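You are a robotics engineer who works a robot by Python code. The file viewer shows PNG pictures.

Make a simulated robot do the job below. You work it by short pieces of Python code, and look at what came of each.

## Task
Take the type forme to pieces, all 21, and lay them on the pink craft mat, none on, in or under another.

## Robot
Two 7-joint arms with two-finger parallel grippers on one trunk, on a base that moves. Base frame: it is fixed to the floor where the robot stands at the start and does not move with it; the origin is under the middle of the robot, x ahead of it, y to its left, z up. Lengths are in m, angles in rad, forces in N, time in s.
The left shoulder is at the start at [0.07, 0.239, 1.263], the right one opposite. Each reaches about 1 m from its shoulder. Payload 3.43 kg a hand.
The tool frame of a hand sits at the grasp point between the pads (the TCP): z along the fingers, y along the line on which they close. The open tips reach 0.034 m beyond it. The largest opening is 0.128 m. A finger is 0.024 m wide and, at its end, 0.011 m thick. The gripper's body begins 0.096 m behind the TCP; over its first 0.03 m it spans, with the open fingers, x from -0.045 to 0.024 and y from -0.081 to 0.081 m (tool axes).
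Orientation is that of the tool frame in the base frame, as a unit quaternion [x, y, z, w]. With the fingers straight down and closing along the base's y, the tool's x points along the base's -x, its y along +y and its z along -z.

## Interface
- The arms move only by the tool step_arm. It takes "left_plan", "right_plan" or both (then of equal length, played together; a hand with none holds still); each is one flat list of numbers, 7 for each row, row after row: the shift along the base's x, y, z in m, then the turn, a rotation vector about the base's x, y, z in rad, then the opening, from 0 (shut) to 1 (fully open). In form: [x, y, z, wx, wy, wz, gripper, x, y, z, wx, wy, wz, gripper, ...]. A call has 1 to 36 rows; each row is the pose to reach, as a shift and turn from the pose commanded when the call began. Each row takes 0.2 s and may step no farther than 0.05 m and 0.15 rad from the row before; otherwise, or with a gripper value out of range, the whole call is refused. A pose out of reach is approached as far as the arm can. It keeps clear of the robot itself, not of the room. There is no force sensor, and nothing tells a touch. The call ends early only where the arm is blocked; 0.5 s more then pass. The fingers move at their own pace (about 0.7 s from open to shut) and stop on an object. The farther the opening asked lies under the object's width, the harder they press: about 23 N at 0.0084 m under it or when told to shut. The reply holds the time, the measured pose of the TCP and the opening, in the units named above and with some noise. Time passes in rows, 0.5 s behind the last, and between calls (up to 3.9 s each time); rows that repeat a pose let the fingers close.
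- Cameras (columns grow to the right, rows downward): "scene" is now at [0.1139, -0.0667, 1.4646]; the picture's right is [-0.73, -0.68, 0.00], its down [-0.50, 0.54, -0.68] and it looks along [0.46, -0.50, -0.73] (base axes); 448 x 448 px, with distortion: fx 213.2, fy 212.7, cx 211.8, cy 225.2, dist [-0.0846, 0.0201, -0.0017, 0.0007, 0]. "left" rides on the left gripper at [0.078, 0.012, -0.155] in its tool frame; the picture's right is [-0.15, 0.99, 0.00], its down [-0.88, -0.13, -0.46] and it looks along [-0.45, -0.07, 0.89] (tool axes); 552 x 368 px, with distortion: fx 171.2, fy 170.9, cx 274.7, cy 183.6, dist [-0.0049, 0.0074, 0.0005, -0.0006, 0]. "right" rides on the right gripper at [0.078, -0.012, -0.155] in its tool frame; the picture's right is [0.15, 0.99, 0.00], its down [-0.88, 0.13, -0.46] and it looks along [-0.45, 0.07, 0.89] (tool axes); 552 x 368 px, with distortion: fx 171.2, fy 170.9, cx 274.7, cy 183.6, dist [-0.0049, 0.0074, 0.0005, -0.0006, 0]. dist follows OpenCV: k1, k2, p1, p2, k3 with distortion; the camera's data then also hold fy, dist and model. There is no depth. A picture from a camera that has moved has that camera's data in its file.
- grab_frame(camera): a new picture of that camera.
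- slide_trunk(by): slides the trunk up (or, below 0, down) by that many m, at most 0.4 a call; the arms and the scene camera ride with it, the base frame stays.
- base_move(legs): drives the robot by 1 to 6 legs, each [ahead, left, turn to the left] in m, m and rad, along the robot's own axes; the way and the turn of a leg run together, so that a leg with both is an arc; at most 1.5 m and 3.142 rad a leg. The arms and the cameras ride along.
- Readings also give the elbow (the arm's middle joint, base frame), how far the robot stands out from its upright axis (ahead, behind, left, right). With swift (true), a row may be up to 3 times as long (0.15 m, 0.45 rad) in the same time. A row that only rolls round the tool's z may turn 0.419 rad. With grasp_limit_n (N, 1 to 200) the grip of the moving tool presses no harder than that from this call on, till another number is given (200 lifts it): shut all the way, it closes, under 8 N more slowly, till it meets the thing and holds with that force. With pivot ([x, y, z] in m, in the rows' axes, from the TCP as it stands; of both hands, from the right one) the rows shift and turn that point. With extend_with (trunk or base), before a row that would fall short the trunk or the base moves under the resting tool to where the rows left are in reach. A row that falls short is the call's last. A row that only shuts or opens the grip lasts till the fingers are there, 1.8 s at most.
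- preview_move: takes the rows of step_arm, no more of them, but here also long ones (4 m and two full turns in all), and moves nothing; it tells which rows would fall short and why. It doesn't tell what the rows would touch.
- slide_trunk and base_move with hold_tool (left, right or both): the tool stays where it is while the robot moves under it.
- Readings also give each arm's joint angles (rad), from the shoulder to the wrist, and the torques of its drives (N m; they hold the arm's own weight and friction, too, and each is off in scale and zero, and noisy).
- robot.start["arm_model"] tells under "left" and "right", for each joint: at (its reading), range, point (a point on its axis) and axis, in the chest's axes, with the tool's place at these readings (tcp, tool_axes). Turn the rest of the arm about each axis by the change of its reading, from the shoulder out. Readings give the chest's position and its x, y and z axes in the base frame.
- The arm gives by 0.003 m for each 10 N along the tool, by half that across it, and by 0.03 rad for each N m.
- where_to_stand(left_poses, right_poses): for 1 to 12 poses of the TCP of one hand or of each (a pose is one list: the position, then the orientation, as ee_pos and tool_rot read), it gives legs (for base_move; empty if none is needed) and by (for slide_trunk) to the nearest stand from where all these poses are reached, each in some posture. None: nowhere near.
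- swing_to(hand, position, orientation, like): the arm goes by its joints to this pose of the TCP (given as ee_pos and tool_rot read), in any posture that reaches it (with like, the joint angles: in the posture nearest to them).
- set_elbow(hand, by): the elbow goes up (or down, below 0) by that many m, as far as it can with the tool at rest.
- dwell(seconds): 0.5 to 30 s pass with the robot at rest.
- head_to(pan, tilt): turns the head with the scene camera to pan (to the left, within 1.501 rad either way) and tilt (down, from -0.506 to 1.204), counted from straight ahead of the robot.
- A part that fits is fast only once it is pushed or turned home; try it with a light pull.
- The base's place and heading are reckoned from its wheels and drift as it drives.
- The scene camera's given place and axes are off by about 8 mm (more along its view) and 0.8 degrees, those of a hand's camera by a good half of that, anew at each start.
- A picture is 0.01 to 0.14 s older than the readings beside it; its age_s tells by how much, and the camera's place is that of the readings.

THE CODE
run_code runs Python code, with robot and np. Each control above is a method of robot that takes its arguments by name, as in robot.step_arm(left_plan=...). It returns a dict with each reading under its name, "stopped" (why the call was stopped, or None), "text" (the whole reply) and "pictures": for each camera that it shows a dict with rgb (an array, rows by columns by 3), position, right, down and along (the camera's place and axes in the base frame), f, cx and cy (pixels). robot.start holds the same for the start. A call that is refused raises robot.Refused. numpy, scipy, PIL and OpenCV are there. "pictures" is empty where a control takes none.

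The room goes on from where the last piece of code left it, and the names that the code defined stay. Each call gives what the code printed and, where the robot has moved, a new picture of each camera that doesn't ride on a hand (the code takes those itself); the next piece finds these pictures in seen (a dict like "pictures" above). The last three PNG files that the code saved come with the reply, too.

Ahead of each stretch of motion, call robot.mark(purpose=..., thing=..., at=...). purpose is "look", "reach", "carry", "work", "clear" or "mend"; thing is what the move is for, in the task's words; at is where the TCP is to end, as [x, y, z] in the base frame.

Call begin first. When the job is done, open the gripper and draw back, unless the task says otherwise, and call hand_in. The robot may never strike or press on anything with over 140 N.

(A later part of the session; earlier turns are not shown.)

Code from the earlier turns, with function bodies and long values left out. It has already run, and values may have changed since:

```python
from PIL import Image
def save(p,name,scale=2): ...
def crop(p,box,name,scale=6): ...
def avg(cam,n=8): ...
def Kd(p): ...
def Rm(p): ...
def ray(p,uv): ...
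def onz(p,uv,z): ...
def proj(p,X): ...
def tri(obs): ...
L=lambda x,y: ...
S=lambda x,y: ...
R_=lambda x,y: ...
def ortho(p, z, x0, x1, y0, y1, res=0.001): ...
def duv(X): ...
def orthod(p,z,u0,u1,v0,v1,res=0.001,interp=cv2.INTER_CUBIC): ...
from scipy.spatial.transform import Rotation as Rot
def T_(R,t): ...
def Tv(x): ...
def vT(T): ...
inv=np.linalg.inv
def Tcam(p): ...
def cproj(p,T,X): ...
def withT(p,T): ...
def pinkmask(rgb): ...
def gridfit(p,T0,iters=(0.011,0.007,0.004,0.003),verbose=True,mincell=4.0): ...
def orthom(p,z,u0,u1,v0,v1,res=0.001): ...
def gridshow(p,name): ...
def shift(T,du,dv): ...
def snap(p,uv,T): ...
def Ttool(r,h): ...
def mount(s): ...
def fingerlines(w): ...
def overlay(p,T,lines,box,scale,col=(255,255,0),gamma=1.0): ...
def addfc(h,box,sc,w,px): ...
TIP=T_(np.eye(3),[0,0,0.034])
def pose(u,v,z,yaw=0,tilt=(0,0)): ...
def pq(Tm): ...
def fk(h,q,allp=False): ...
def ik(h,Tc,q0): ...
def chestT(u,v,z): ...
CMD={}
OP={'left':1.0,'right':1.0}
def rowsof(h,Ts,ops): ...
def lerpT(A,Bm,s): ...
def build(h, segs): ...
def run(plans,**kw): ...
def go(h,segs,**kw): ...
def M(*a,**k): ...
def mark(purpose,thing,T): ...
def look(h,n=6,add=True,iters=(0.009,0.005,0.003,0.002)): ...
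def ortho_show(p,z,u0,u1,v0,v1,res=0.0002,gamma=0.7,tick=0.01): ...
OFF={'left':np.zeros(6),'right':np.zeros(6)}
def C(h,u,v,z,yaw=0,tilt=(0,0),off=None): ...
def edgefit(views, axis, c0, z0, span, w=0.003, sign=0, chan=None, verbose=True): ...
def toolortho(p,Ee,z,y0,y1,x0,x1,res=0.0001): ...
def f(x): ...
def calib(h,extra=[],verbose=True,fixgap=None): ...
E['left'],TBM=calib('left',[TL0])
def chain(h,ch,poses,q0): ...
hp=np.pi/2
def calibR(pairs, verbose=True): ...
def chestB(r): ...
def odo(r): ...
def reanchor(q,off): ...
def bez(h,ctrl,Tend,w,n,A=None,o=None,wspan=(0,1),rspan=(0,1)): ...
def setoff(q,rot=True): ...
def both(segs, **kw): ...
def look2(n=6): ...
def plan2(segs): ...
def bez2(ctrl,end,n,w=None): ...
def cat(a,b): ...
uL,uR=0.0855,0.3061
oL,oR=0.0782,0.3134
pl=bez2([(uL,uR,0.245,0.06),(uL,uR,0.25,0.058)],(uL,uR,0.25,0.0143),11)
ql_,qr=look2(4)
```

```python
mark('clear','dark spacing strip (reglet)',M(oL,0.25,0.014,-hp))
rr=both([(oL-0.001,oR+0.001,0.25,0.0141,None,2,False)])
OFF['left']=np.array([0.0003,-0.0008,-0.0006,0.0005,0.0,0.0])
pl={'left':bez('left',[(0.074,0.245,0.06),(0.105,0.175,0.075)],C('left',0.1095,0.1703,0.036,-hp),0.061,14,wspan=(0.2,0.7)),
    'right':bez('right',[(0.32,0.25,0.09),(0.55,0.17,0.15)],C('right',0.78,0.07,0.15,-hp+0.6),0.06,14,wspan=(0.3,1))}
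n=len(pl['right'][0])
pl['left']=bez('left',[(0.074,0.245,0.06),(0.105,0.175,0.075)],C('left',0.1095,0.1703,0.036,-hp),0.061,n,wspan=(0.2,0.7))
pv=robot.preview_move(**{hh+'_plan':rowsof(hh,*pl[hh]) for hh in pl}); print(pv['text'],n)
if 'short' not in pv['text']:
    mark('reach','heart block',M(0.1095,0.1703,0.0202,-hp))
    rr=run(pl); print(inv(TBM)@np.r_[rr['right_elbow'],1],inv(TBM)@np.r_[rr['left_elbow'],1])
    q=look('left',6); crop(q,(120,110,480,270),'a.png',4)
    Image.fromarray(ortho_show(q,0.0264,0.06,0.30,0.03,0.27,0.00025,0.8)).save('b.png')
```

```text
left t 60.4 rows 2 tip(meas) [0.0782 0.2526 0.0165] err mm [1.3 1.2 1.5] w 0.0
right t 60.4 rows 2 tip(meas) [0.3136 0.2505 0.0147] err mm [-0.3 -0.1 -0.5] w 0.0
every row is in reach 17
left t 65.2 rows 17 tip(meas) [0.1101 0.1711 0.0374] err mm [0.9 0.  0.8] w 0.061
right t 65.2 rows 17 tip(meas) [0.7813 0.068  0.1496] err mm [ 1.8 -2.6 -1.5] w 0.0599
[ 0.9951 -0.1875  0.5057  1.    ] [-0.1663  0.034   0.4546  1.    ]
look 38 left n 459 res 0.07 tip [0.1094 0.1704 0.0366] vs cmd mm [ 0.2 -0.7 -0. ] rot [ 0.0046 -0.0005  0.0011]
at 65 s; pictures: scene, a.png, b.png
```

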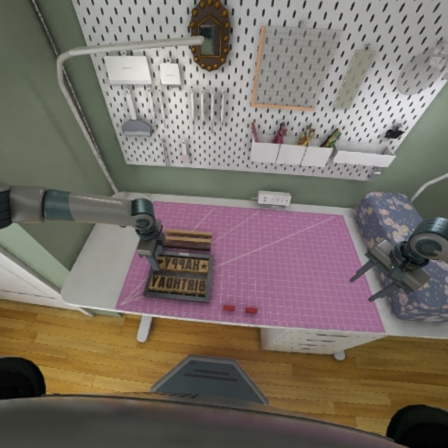

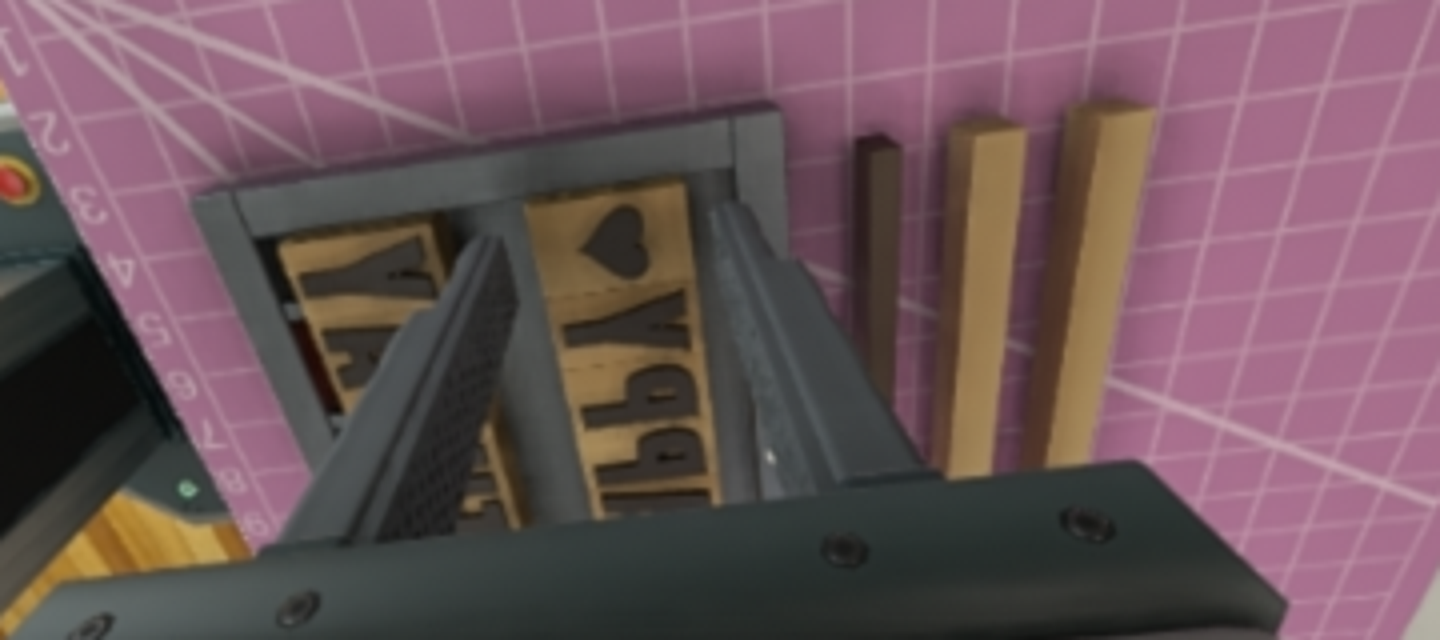

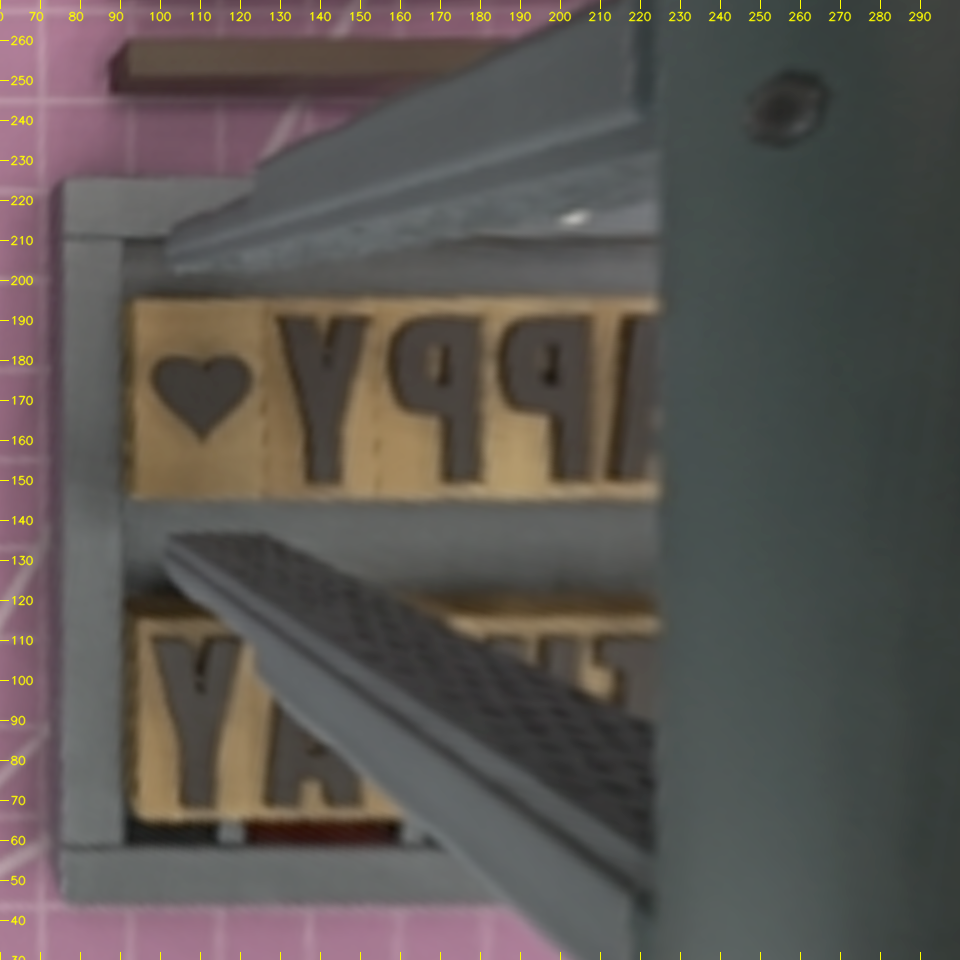

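```python
h='left'; OFF[h]=np.array([0.0002,-0.0007,-0.0002,0.002,0.0,0.0008])
rr=go(h,[(C(h,0.1095,0.1703,0.0200,-hp),None,3,True),(None,0.039,1)])
q=look(h,4); crop(q,(160,120,420,260),'a.png',5)
SLOTS=[(u,v) for v in (0.245,0.165,0.085) for u in (0.36,0.405,0.45,0.495,0.54)]
for s in [(0.54,0.245),(0.54,0.085)]:
    Ts,ops=bez(h,[(0.11,0.17,0.09),(s[0],s[1],0.09)],C(h,s[0],s[1],0.014,-hp),None,10)
    print(s,len(Ts),robot.preview_move(left_plan=rowsof(h,Ts,ops))['text'])
```

```text
left t 66.7 rows 4 tip(meas) [0.1102 0.1696 0.0208] err mm [ 0.9 -1.4  0.6] w 0.0491
look 39 left n 448 res 0.07 tip [0.11   0.1697 0.0199] vs cmd mm [ 0.7 -1.3 -0.3] rot [0.0037 0.001  0.0019]
(0.54, 0.245) 15 every row is in reach
(0.54, 0.085) 15 every row is in reach
at 67 s; pictures: scene, a.png
```

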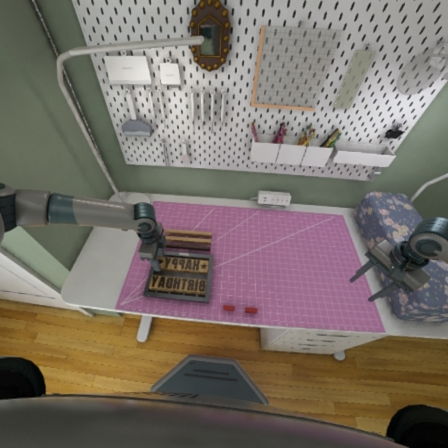

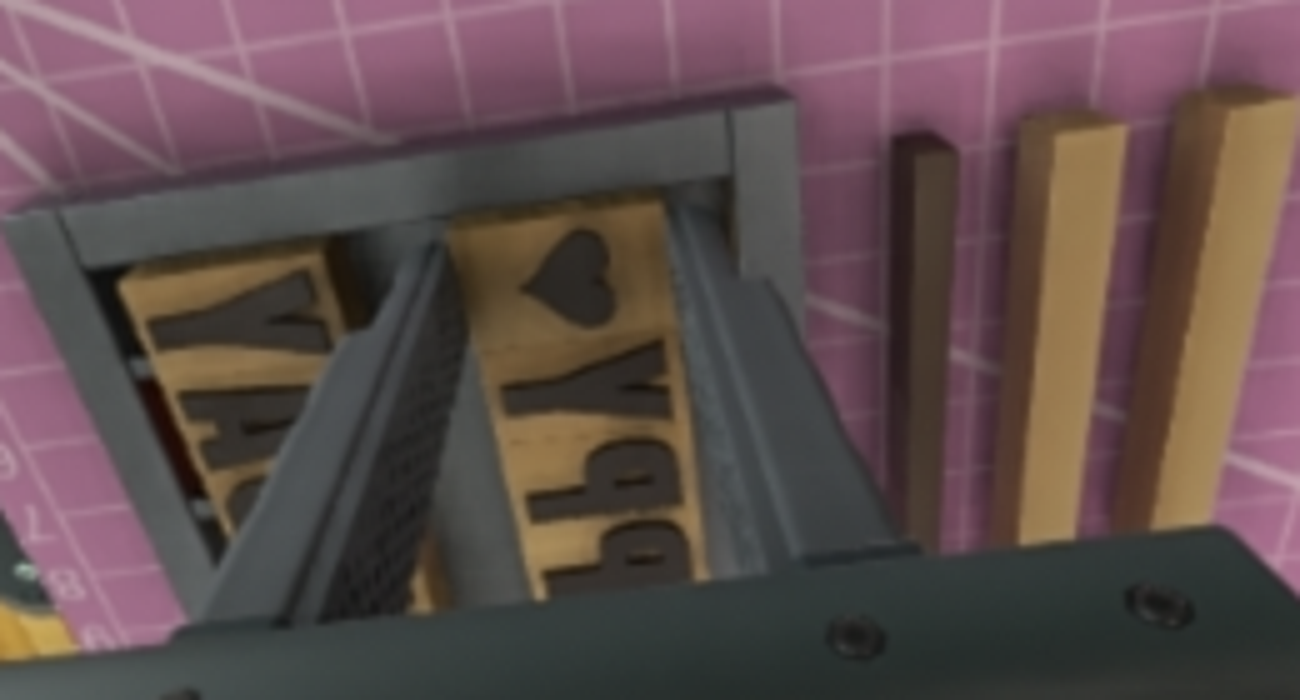

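```python
def arch(h,end,zup,zdn,ztop,w=None,drift=0.0,s0=0.006,s1=0.005,g0=0.6,g1=0.55):
    # straight up to zup, a rounded way across at ztop, straight down from zdn
    A=inv(TBM)@CMD[h]@TIP; Tend=C(h,*end,-hp); Bm=inv(TBM)@Tend@TIP
    a=A[:3,3];b=Bm[:3,3]; a1=np.array([a[0]+drift,a[1],max(zup,a[2])]); b1=np.array([b[0],b[1],zdn])
    d=b1[:2]-a1[:2]; dist=np.linalg.norm(d); e=np.r_[d/dist,0]; rad=min(0.045,dist/2)
    a2=np.r_[a1[:2],ztop]; b2=np.r_[b1[:2],ztop]
    t=np.linspace(0,1,30)[:,None]; qb=lambda p0,p1,p2:(1-t)**2*p0+2*t*(1-t)*p1+t*t*p2
    cur=np.vstack([a,qb(a1,a2,a2+e*rad),qb(b2-e*rad,b2,b1),b])
    Ls=np.r_[0,np.cumsum(np.linalg.norm(np.diff(cur,axis=0),axis=1))]; Lt=Ls[-1]
    l=np.linspace(0,Lt,600); sp=np.minimum(0.044,np.minimum(s0+g0*l,s1+g1*(Lt-l)))
    tau=np.r_[0,np.cumsum(np.diff(l)/(0.5*(sp[1:]+sp[:-1])))]; n=int(np.ceil(tau[-1]))
    li=np.interp(np.arange(1,n+1)*tau[-1]/n,tau,l)
    rv=Rot.from_matrix(Bm[:3,:3]@A[:3,:3].T).as_rotvec(); o=OP[h]; o2=o if w is None else w/0.128
    Ts=[TBM@T_(Rot.from_rotvec(rv*x/Lt).as_matrix()@A[:3,:3],[np.interp(x,Ls,cur[:,k]) for k in range(3)])@inv(TIP) for x in li]
    return Ts,[o+(o2-o)*min(1,2*x/Lt) for x in li]
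def carry(name,slot,drift=0.0,zp=0.0141):
    mark('carry',name,M(slot[0],slot[1],zp,-hp))
    pl=arch('left',(slot[0],slot[1],zp),0.048,0.04,0.066,drift=drift)
    rr=run({'left':pl}); return rr,pl
rr,pl=carry('heart block',SLOTS[0])
print([tuple(np.round((inv(TBM)@a_@TIP)[[0,2],3],3).tolist()) for a_ in pl[0]])
q=look(h,4); crop(q,(60,0,500,260),'a.png',3.3)
```

```text
left t 69.7 rows 12 tip(meas) [0.3595 0.2469 0.0145] err mm [-0.3  1.2  0.2] w 0.0491
[(0.109, 0.028), (0.109, 0.043), (0.123, 0.062), (0.162, 0.066), (0.204, 0.066), (0.246, 0.066), (0.288, 0.066), (0.329, 0.065), (0.357, 0.051), (0.36, 0.032), (0.36, 0.021), (0.36, 0.014)]
look 40 left n 478 res 0.10 tip [0.3603 0.2453 0.0137] vs cmd mm [ 0.5 -0.4 -0.6] rot [0.0048 0.0009 0.0021]
at 70 s; pictures: scene, a.png
```

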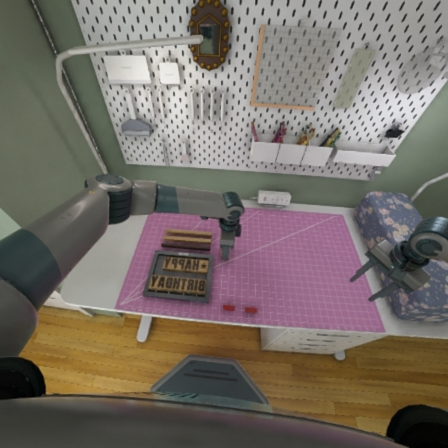

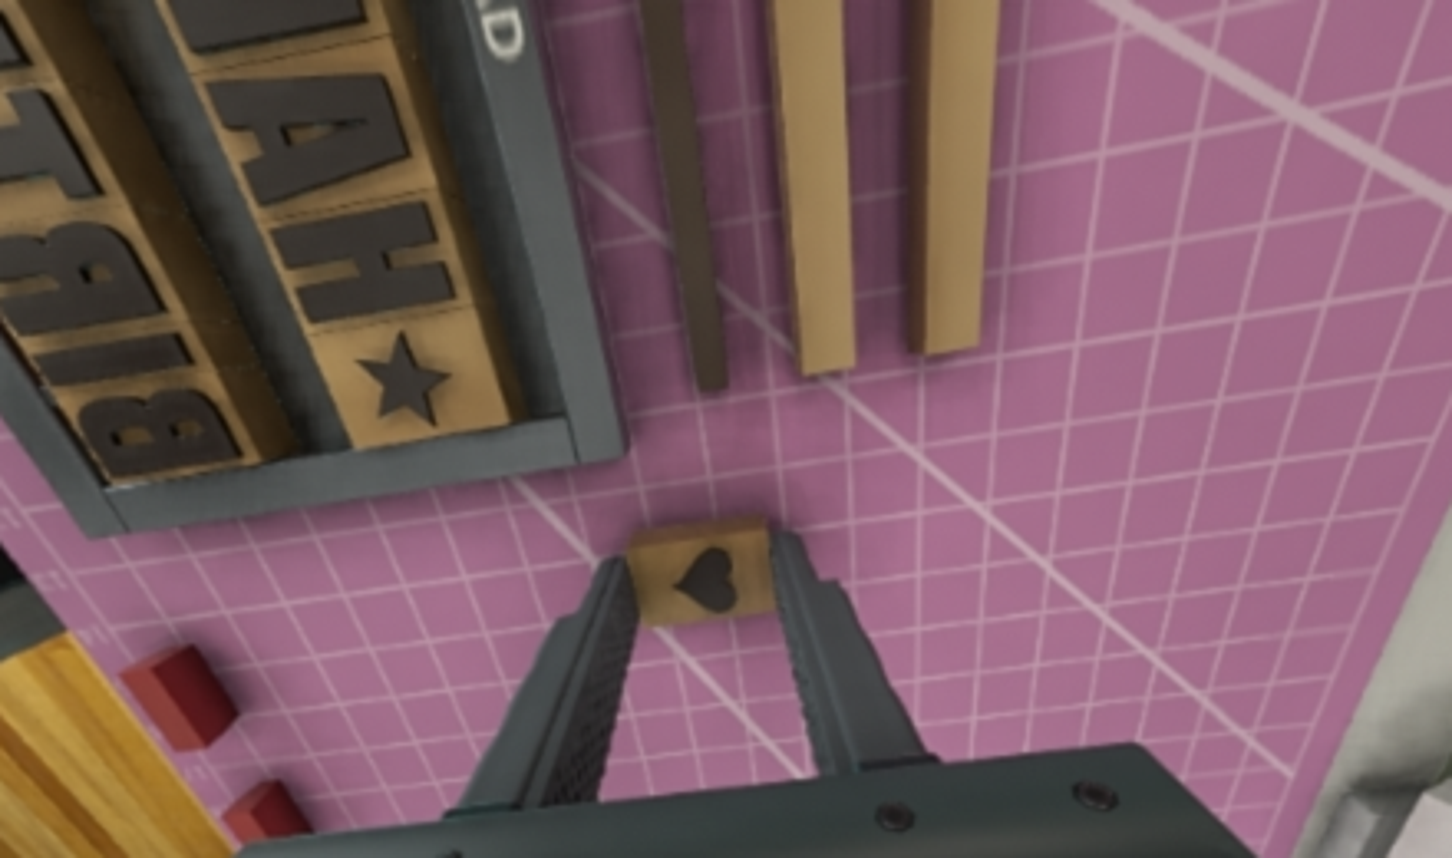

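```python
def release(name):
    a=(inv(TBM)@CMD['left']@TIP)[:3,3]; T=shift(inv(TBM)@CMD['left'],0,0); T[2,3]+=0.02
    mark('clear',name,TBM@T)
    return go('left',[(None,0.061,1),(TBM@T,None,2)])
def pick(name,u,v,z=0.0200):
    mark('reach',name,M(u,v,z,-hp))
    Ts,ops=arch('left',(u,v,z),0.036,0.04,0.058,s0=0.018)
    Ts+=[Ts[-1]]; ops+=[0.039/0.128]
    rr=run({'left':(Ts,ops)}); q=look('left',4); return rr,q
def view(q,name,u0=0.06,u1=0.33):
    Image.fromarray(ortho_show(q,0.0264,u0,u1,0.03,0.23,0.0003,0.8)).save(name)
rr=release('heart block')
rr,q=pick('letter Y of HAPPY',0.1378,0.1706); view(q,'a.png')
```

```text
left t 71.1 rows 3 tip(meas) [0.3606 0.2468 0.0333] err mm [ 0.8  1.1 -1. ] w 0.0613
left t 74.0 rows 11 tip(meas) [0.1372 0.1712 0.0208] err mm [-0.4 -0.1  0.6] w 0.0489
look 41 left n 455 res 0.07 tip [0.1376 0.1702 0.02  ] vs cmd mm [-0.  -1.1 -0.2] rot [0.0011 0.0031 0.0013]
at 74 s; pictures: scene, a.png
```

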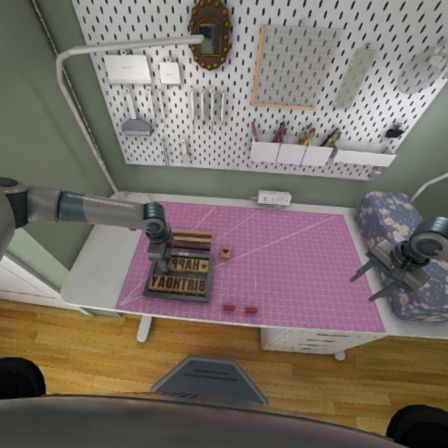

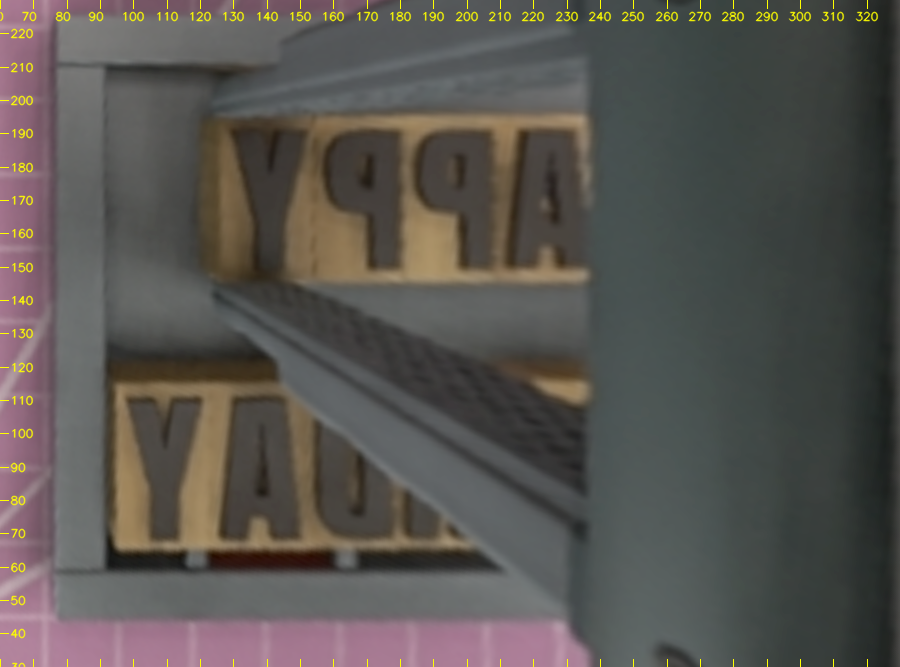

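```python
def okgrip(rr,q):
    w=rr['left_width']; z=(q['tool']@TIP)[2,3]
    assert 0.047<w<0.0515 and z<0.0215 and not rr['stopped'],('bad grip',w,z)
def put(name,k,drift=-0.001):
    rr,_=carry(name,SLOTS[k],drift=drift); q=look('left',3,add=False)
    assert 0.047<rr['left_width']<0.0515 and not rr['stopped'] and (q['tool']@TIP)[2,3]<0.0162,'bad place'
    release(name); return q
qp=put('letter Y of HAPPY',1)
rr,q=pick('first letter P',0.166,0.1706); okgrip(rr,q); view(q,'a.png')
qp=put('first letter P',2); crop(qp,(60,0,500,260),'b.png',3)
rr,q=pick('second letter P',0.1935,0.1706); okgrip(rr,q); view(q,'c.png')
```

```text
left t 77.0 rows 13 tip(meas) [0.407  0.2465 0.0146] err mm [2.2 0.8 0.3] w 0.0489
look 42 left n 581 res 0.11 tip [0.4056 0.2451 0.0142] vs cmd mm [ 0.8 -0.6 -0.1] rot [0.0014 0.0033 0.0019]
left t 78.4 rows 3 tip(meas) [0.4046 0.2457 0.0339] err mm [-0.2 -0.  -0.4] w 0.0609
left t 81.3 rows 11 tip(meas) [0.1655 0.1717 0.0214] err mm [-0.3  0.4  1.2] w 0.0489
look 43 left n 430 res 0.07 tip [0.1656 0.1707 0.0202] vs cmd mm [-0.2 -0.6  0. ] rot [-0.0016  0.0053  0.0005]
left t 84.3 rows 13 tip(meas) [0.4497 0.2462 0.0155] err mm [-0.1  0.5  1.2] w 0.0489
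look 44 left n 656 res 0.13 tip [0.4503 0.245  0.0139] vs cmd mm [ 0.5 -0.7 -0.4] rot [0.0016 0.0006 0.001 ]
left t 85.7 rows 3 tip(meas) [0.4493 0.2454 0.0345] err mm [-0.5 -0.3  0.2] w 0.0609
left t 88.5 rows 11 tip(meas) [0.1935 0.1725 0.0202] err mm [ 0.2  1.2 -0. ] w 0.0489
look 45 left n 380 res 0.08 tip [0.1937 0.1706 0.02  ] vs cmd mm [ 0.4 -0.7 -0.2] rot [-0.002   0.0033  0.0002]
at 89 s; pictures: scene, a.png, b.png, c.png
```

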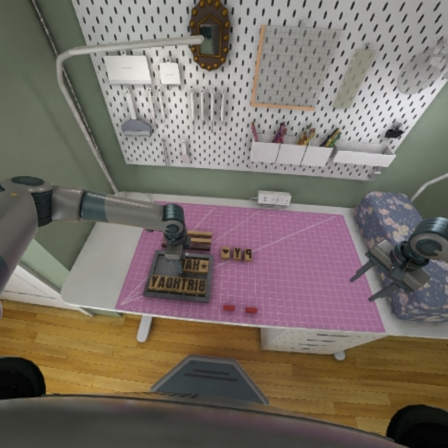

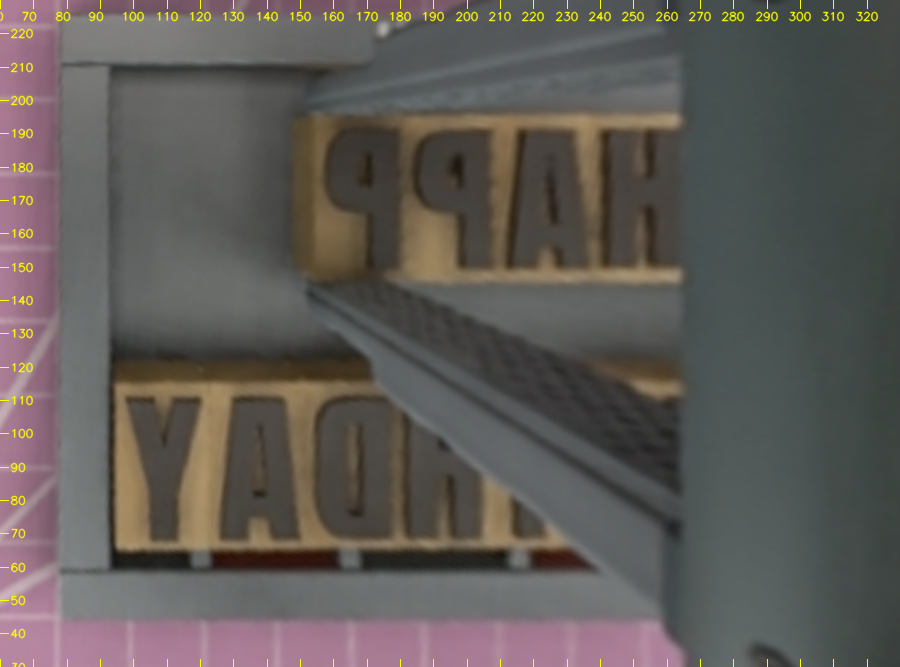

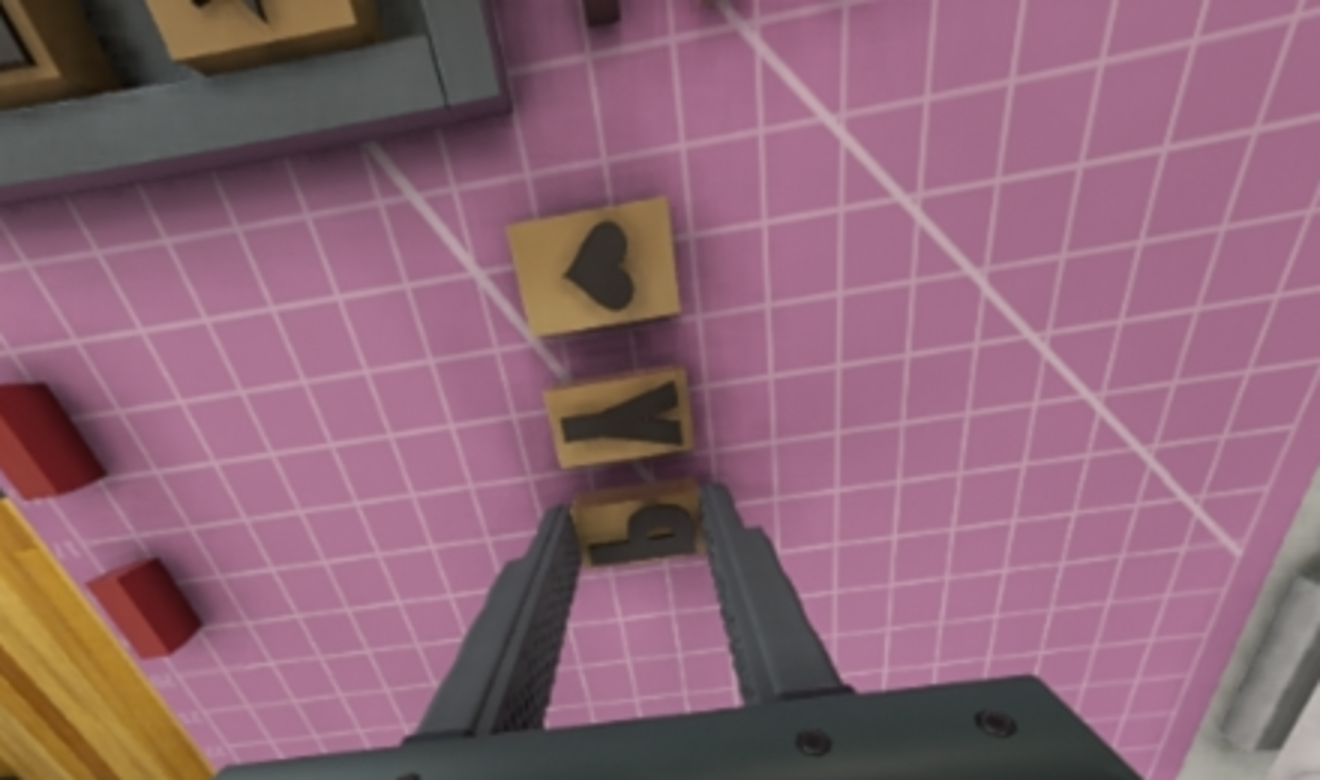

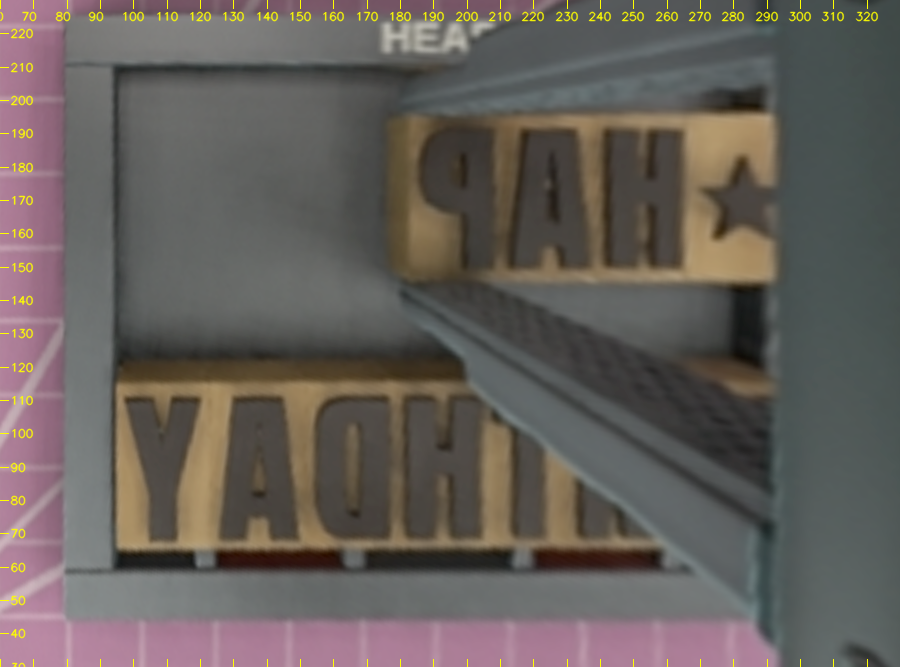

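```python
qp=put('second letter P',3)
rr,q=pick('letter A of HAPPY',0.2218,0.1706); okgrip(rr,q); view(q,'a.png')
qp=put('letter A of HAPPY',4); crop(qp,(60,0,500,260),'b.png',3)
rr,q=pick('letter H of HAPPY',0.2498,0.1706); okgrip(rr,q); view(q,'c.png')
```

```text
left t 91.7 rows 14 tip(meas) [0.4953 0.2454 0.015 ] err mm [ 0.5 -0.3  0.7] w 0.0489
look 46 left n 689 res 0.14 tip [0.495  0.2452 0.0137] vs cmd mm [ 0.2 -0.5 -0.6] rot [ 0.0006  0.0007 -0.0007]
left t 93.2 rows 3 tip(meas) [0.4957 0.2461 0.0347] err mm [0.9 0.4 0.4] w 0.0611
left t 96.2 rows 12 tip(meas) [0.2217 0.1717 0.0211] err mm [0.1 0.4 0.9] w 0.0493
look 47 left n 348 res 0.07 tip [0.222  0.17   0.0201] vs cmd mm [ 0.4 -1.3 -0.1] rot [-0.0013  0.0024 -0.001 ]
left t 99.5 rows 14 tip(meas) [0.5411 0.2468 0.0132] err mm [ 1.3  1.1 -1.1] w 0.0493
look 48 left n 696 res 0.14 tip [0.5412 0.2459 0.014 ] vs cmd mm [ 1.4  0.2 -0.3] rot [ 0.0043  0.002  -0.002 ]
left t 100.9 rows 3 tip(meas) [0.5408 0.2457 0.0352] err mm [1.  0.  0.9] w 0.0613
left t 103.9 rows 12 tip(meas) [0.2497 0.1712 0.0195] err mm [ 0.1 -0.1 -0.7] w 0.0492
look 49 left n 347 res 0.08 tip [0.2497 0.1708 0.0198] vs cmd mm [ 0.1 -0.5 -0.4] rot [ 0.0012  0.0034 -0.002 ]
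at 104 s; pictures: scene, a.png, b.png, c.png
```

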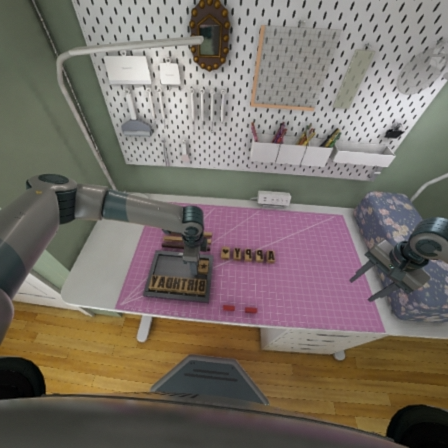

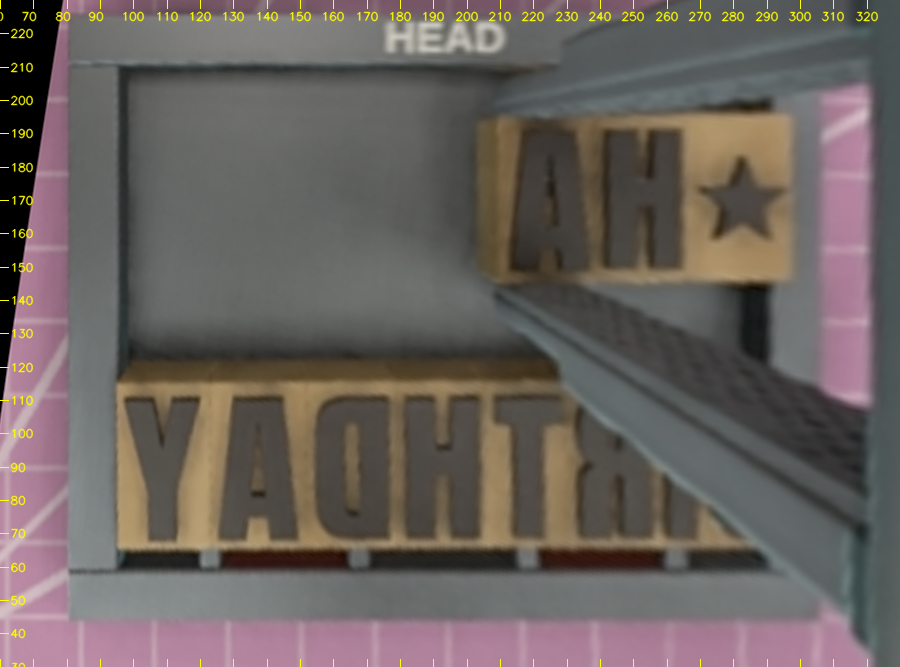

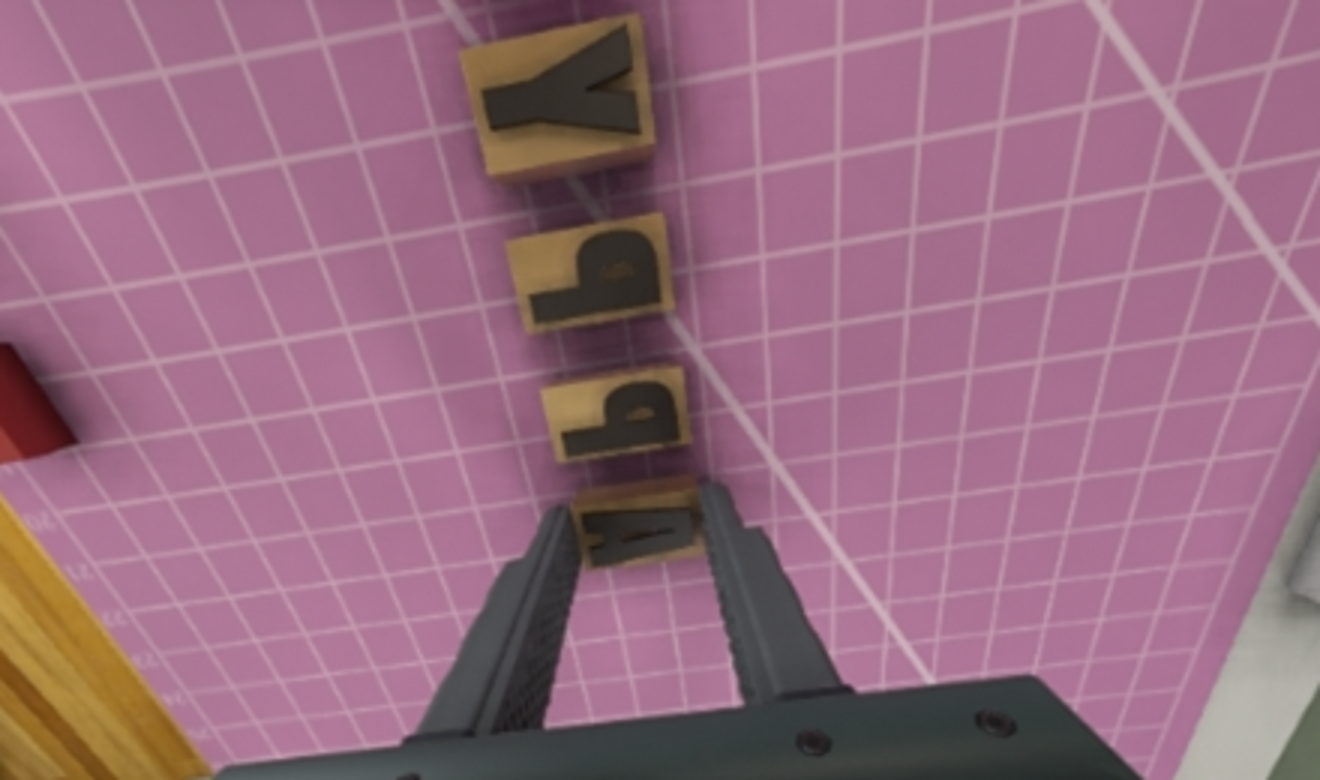

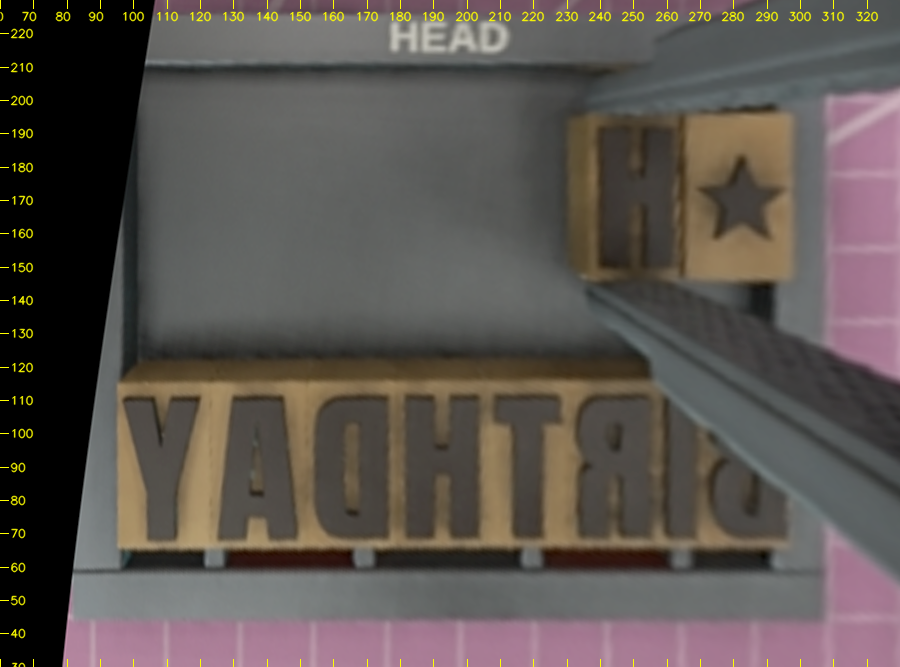

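```python
qp=put('letter H of HAPPY',5); crop(qp,(60,0,500,260),'a.png',3)
rr,q=pick('star block',0.2815,0.1708); okgrip(rr,q); view(q,'b.png')
qp=put('star block',6,drift=-0.002)
rr,q=pick('letter Y of BIRTHDAY',0.1075,0.0908,0.0203); okgrip(rr,q); view(q,'c.png')
```

```text
left t 106.2 rows 9 tip(meas) [0.3597 0.1656 0.0143] err mm [-0.1 -0.1 -0. ] w 0.0492
look 50 left n 480 res 0.09 tip [0.3604 0.1658 0.0141] vs cmd mm [ 0.6  0.1 -0.2] rot [ 0.0004  0.0029 -0.0022]
left t 107.6 rows 3 tip(meas) [0.3598 0.1657 0.0342] err mm [-0.  -0.  -0.1] w 0.0611
left t 109.6 rows 7 tip(meas) [0.2823 0.1723 0.0208] err mm [1.  0.8 0.6] w 0.0492
look 51 left n 358 res 0.07 tip [0.282  0.1703 0.0193] vs cmd mm [ 0.7 -1.2 -0.9] rot [-0.0002  0.0063 -0.0024]
left t 111.8 rows 9 tip(meas) [0.4059 0.1657 0.0151] err mm [1.1 0.  0.8] w 0.0492
look 52 left n 530 res 0.11 tip [0.4049 0.1653 0.0143] vs cmd mm [ 0.1 -0.4  0. ] rot [ 0.0023  0.0023 -0.0029]
left t 113.1 rows 3 tip(meas) [0.4049 0.1652 0.034 ] err mm [ 0.1 -0.5 -0.3] w 0.061
left t 116.2 rows 12 tip(meas) [0.1075 0.09   0.0214] err mm [ 0.2 -1.5  0.9] w 0.0492
look 53 left n 383 res 0.07 tip [0.1077 0.0902 0.0204] vs cmd mm [ 0.4 -1.3 -0.1] rot [-0.0003  0.0041 -0.0027]
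at 116 s; pictures: scene, a.png, b.png, c.png
```

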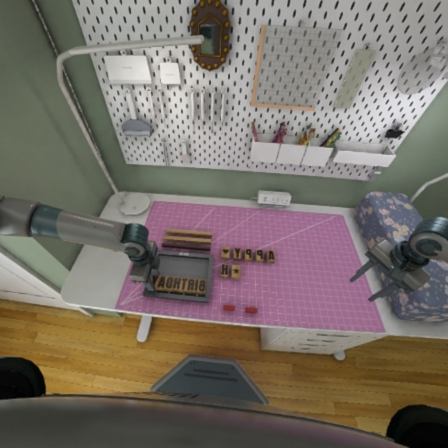

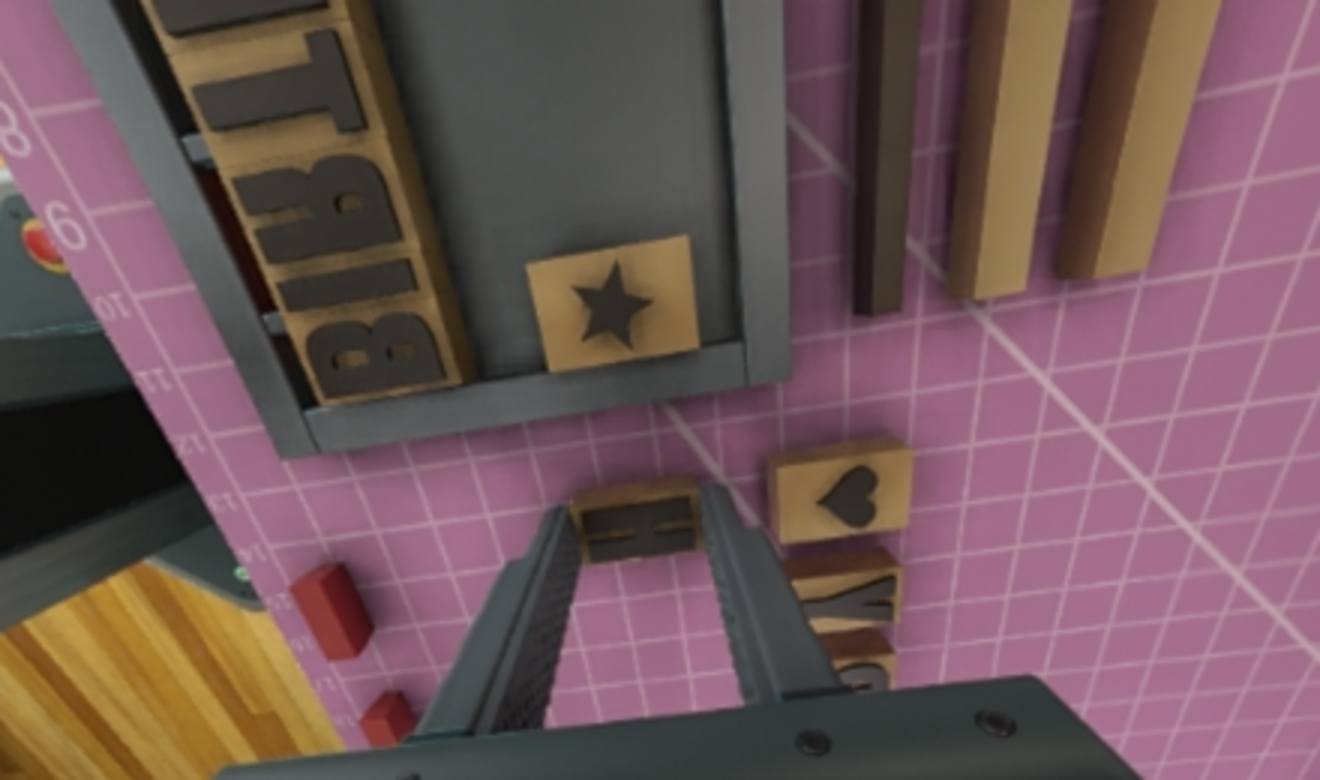

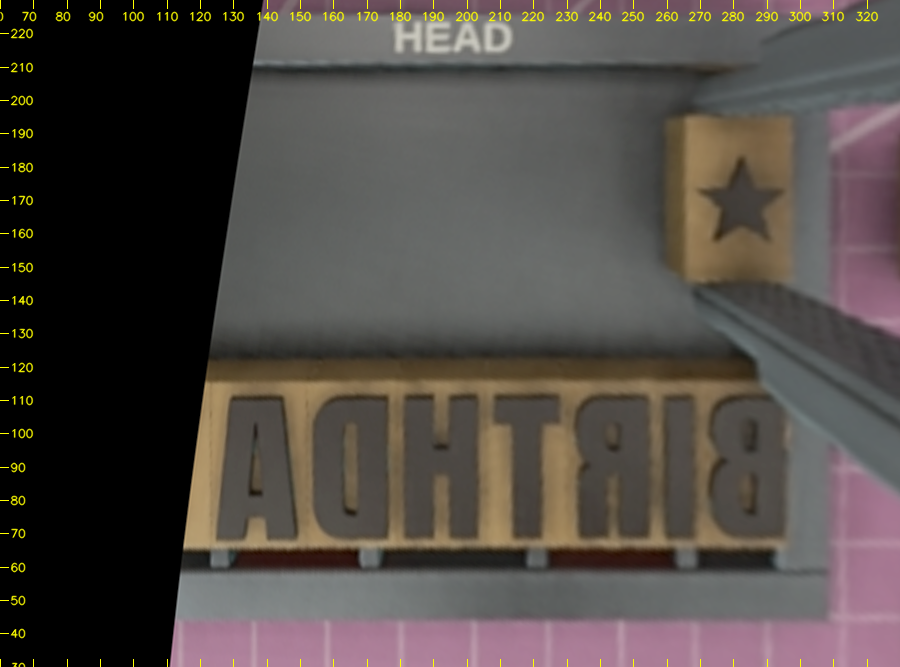

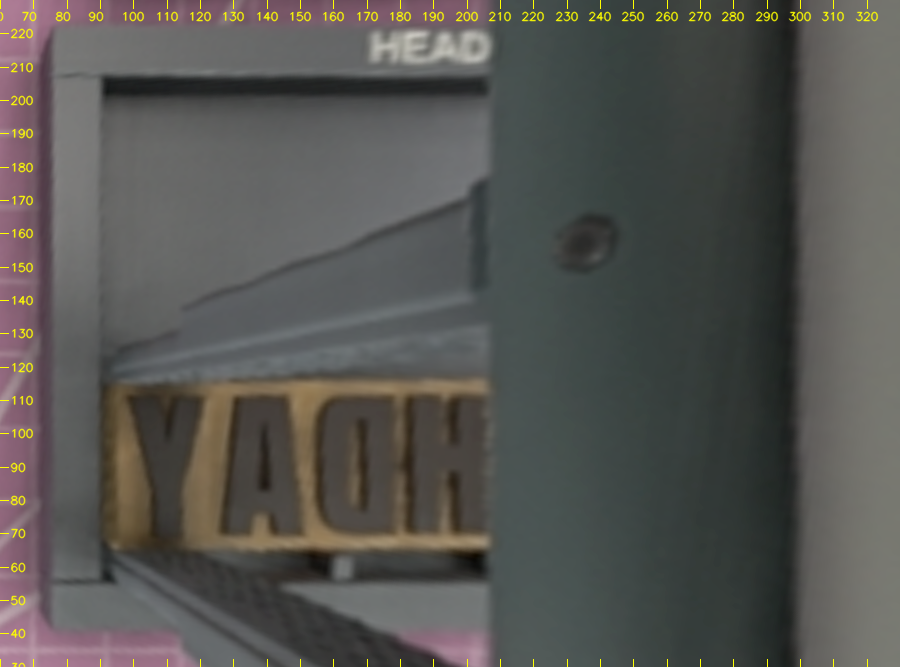

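```python
qp=put('letter Y of BIRTHDAY',7,drift=-0.0004)
rr,q=pick('letter A of BIRTHDAY',0.1358,0.091,0.0203); okgrip(rr,q); view(q,'a.png')
qp=put('letter A of BIRTHDAY',8)
rr,q=pick('letter D',0.163,0.091,0.0203); okgrip(rr,q)
qp=put('letter D',9); crop(qp,(60,0,500,260),'b.png',3)
rr,q=pick('letter H of BIRTHDAY',0.190,0.091,0.0203); okgrip(rr,q); view(q,'c.png')
```

```text
left t 119.5 rows 14 tip(meas) [0.4502 0.166  0.0148] err mm [0.4 0.3 0.5] w 0.0492
look 54 left n 577 res 0.12 tip [0.4508 0.1655 0.0142] vs cmd mm [ 1.  -0.2 -0.1] rot [-0.0002  0.003  -0.0037]
left t 120.9 rows 3 tip(meas) [0.4512 0.1653 0.0341] err mm [ 1.4 -0.4 -0.2] w 0.0611
left t 124.2 rows 13 tip(meas) [0.1357 0.0913 0.021 ] err mm [ 0.1 -0.4  0.5] w 0.0491
look 55 left n 365 res 0.07 tip [0.1363 0.0908 0.0207] vs cmd mm [ 0.7 -0.9  0.2] rot [-0.0023  0.0051 -0.0037]
left t 127.8 rows 15 tip(meas) [0.4963 0.1664 0.0159] err mm [1.5 0.7 1.6] w 0.0491
look 56 left n 609 res 0.12 tip [0.4954 0.1656 0.0151] vs cmd mm [ 0.6 -0.1  0.8] rot [ 0.0019 -0.0012 -0.0036]
left t 129.3 rows 3 tip(meas) [0.4951 0.167  0.0348] err mm [0.3 1.3 0.5] w 0.0609
left t 132.6 rows 13 tip(meas) [0.1634 0.0928 0.0214] err mm [0.6 1.1 0.9] w 0.0488
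look 57 left n 332 res 0.08 tip [0.1634 0.0912 0.0203] vs cmd mm [ 0.6 -0.5 -0.2] rot [ 0.0004  0.0032 -0.0026]
left t 136.0 rows 15 tip(meas) [0.5409 0.1658 0.0145] err mm [1.1 0.1 0.2] w 0.0488
look 58 left n 626 res 0.12 tip [0.541  0.1654 0.0147] vs cmd mm [ 1.2 -0.3  0.4] rot [-0.      0.002  -0.0028]
left t 137.5 rows 3 tip(meas) [0.5407 0.1668 0.035 ] err mm [0.9 1.1 0.7] w 0.0611
left t 140.8 rows 13 tip(meas) [0.1902 0.0923 0.0223] err mm [0.4 0.6 1.8] w 0.049
look 59 left n 307 res 0.07 tip [0.1899 0.0911 0.0207] vs cmd mm [ 0.1 -0.6  0.2] rot [-0.0009  0.0037 -0.0032]
at 141 s; pictures: scene, a.png, b.png, c.png
```

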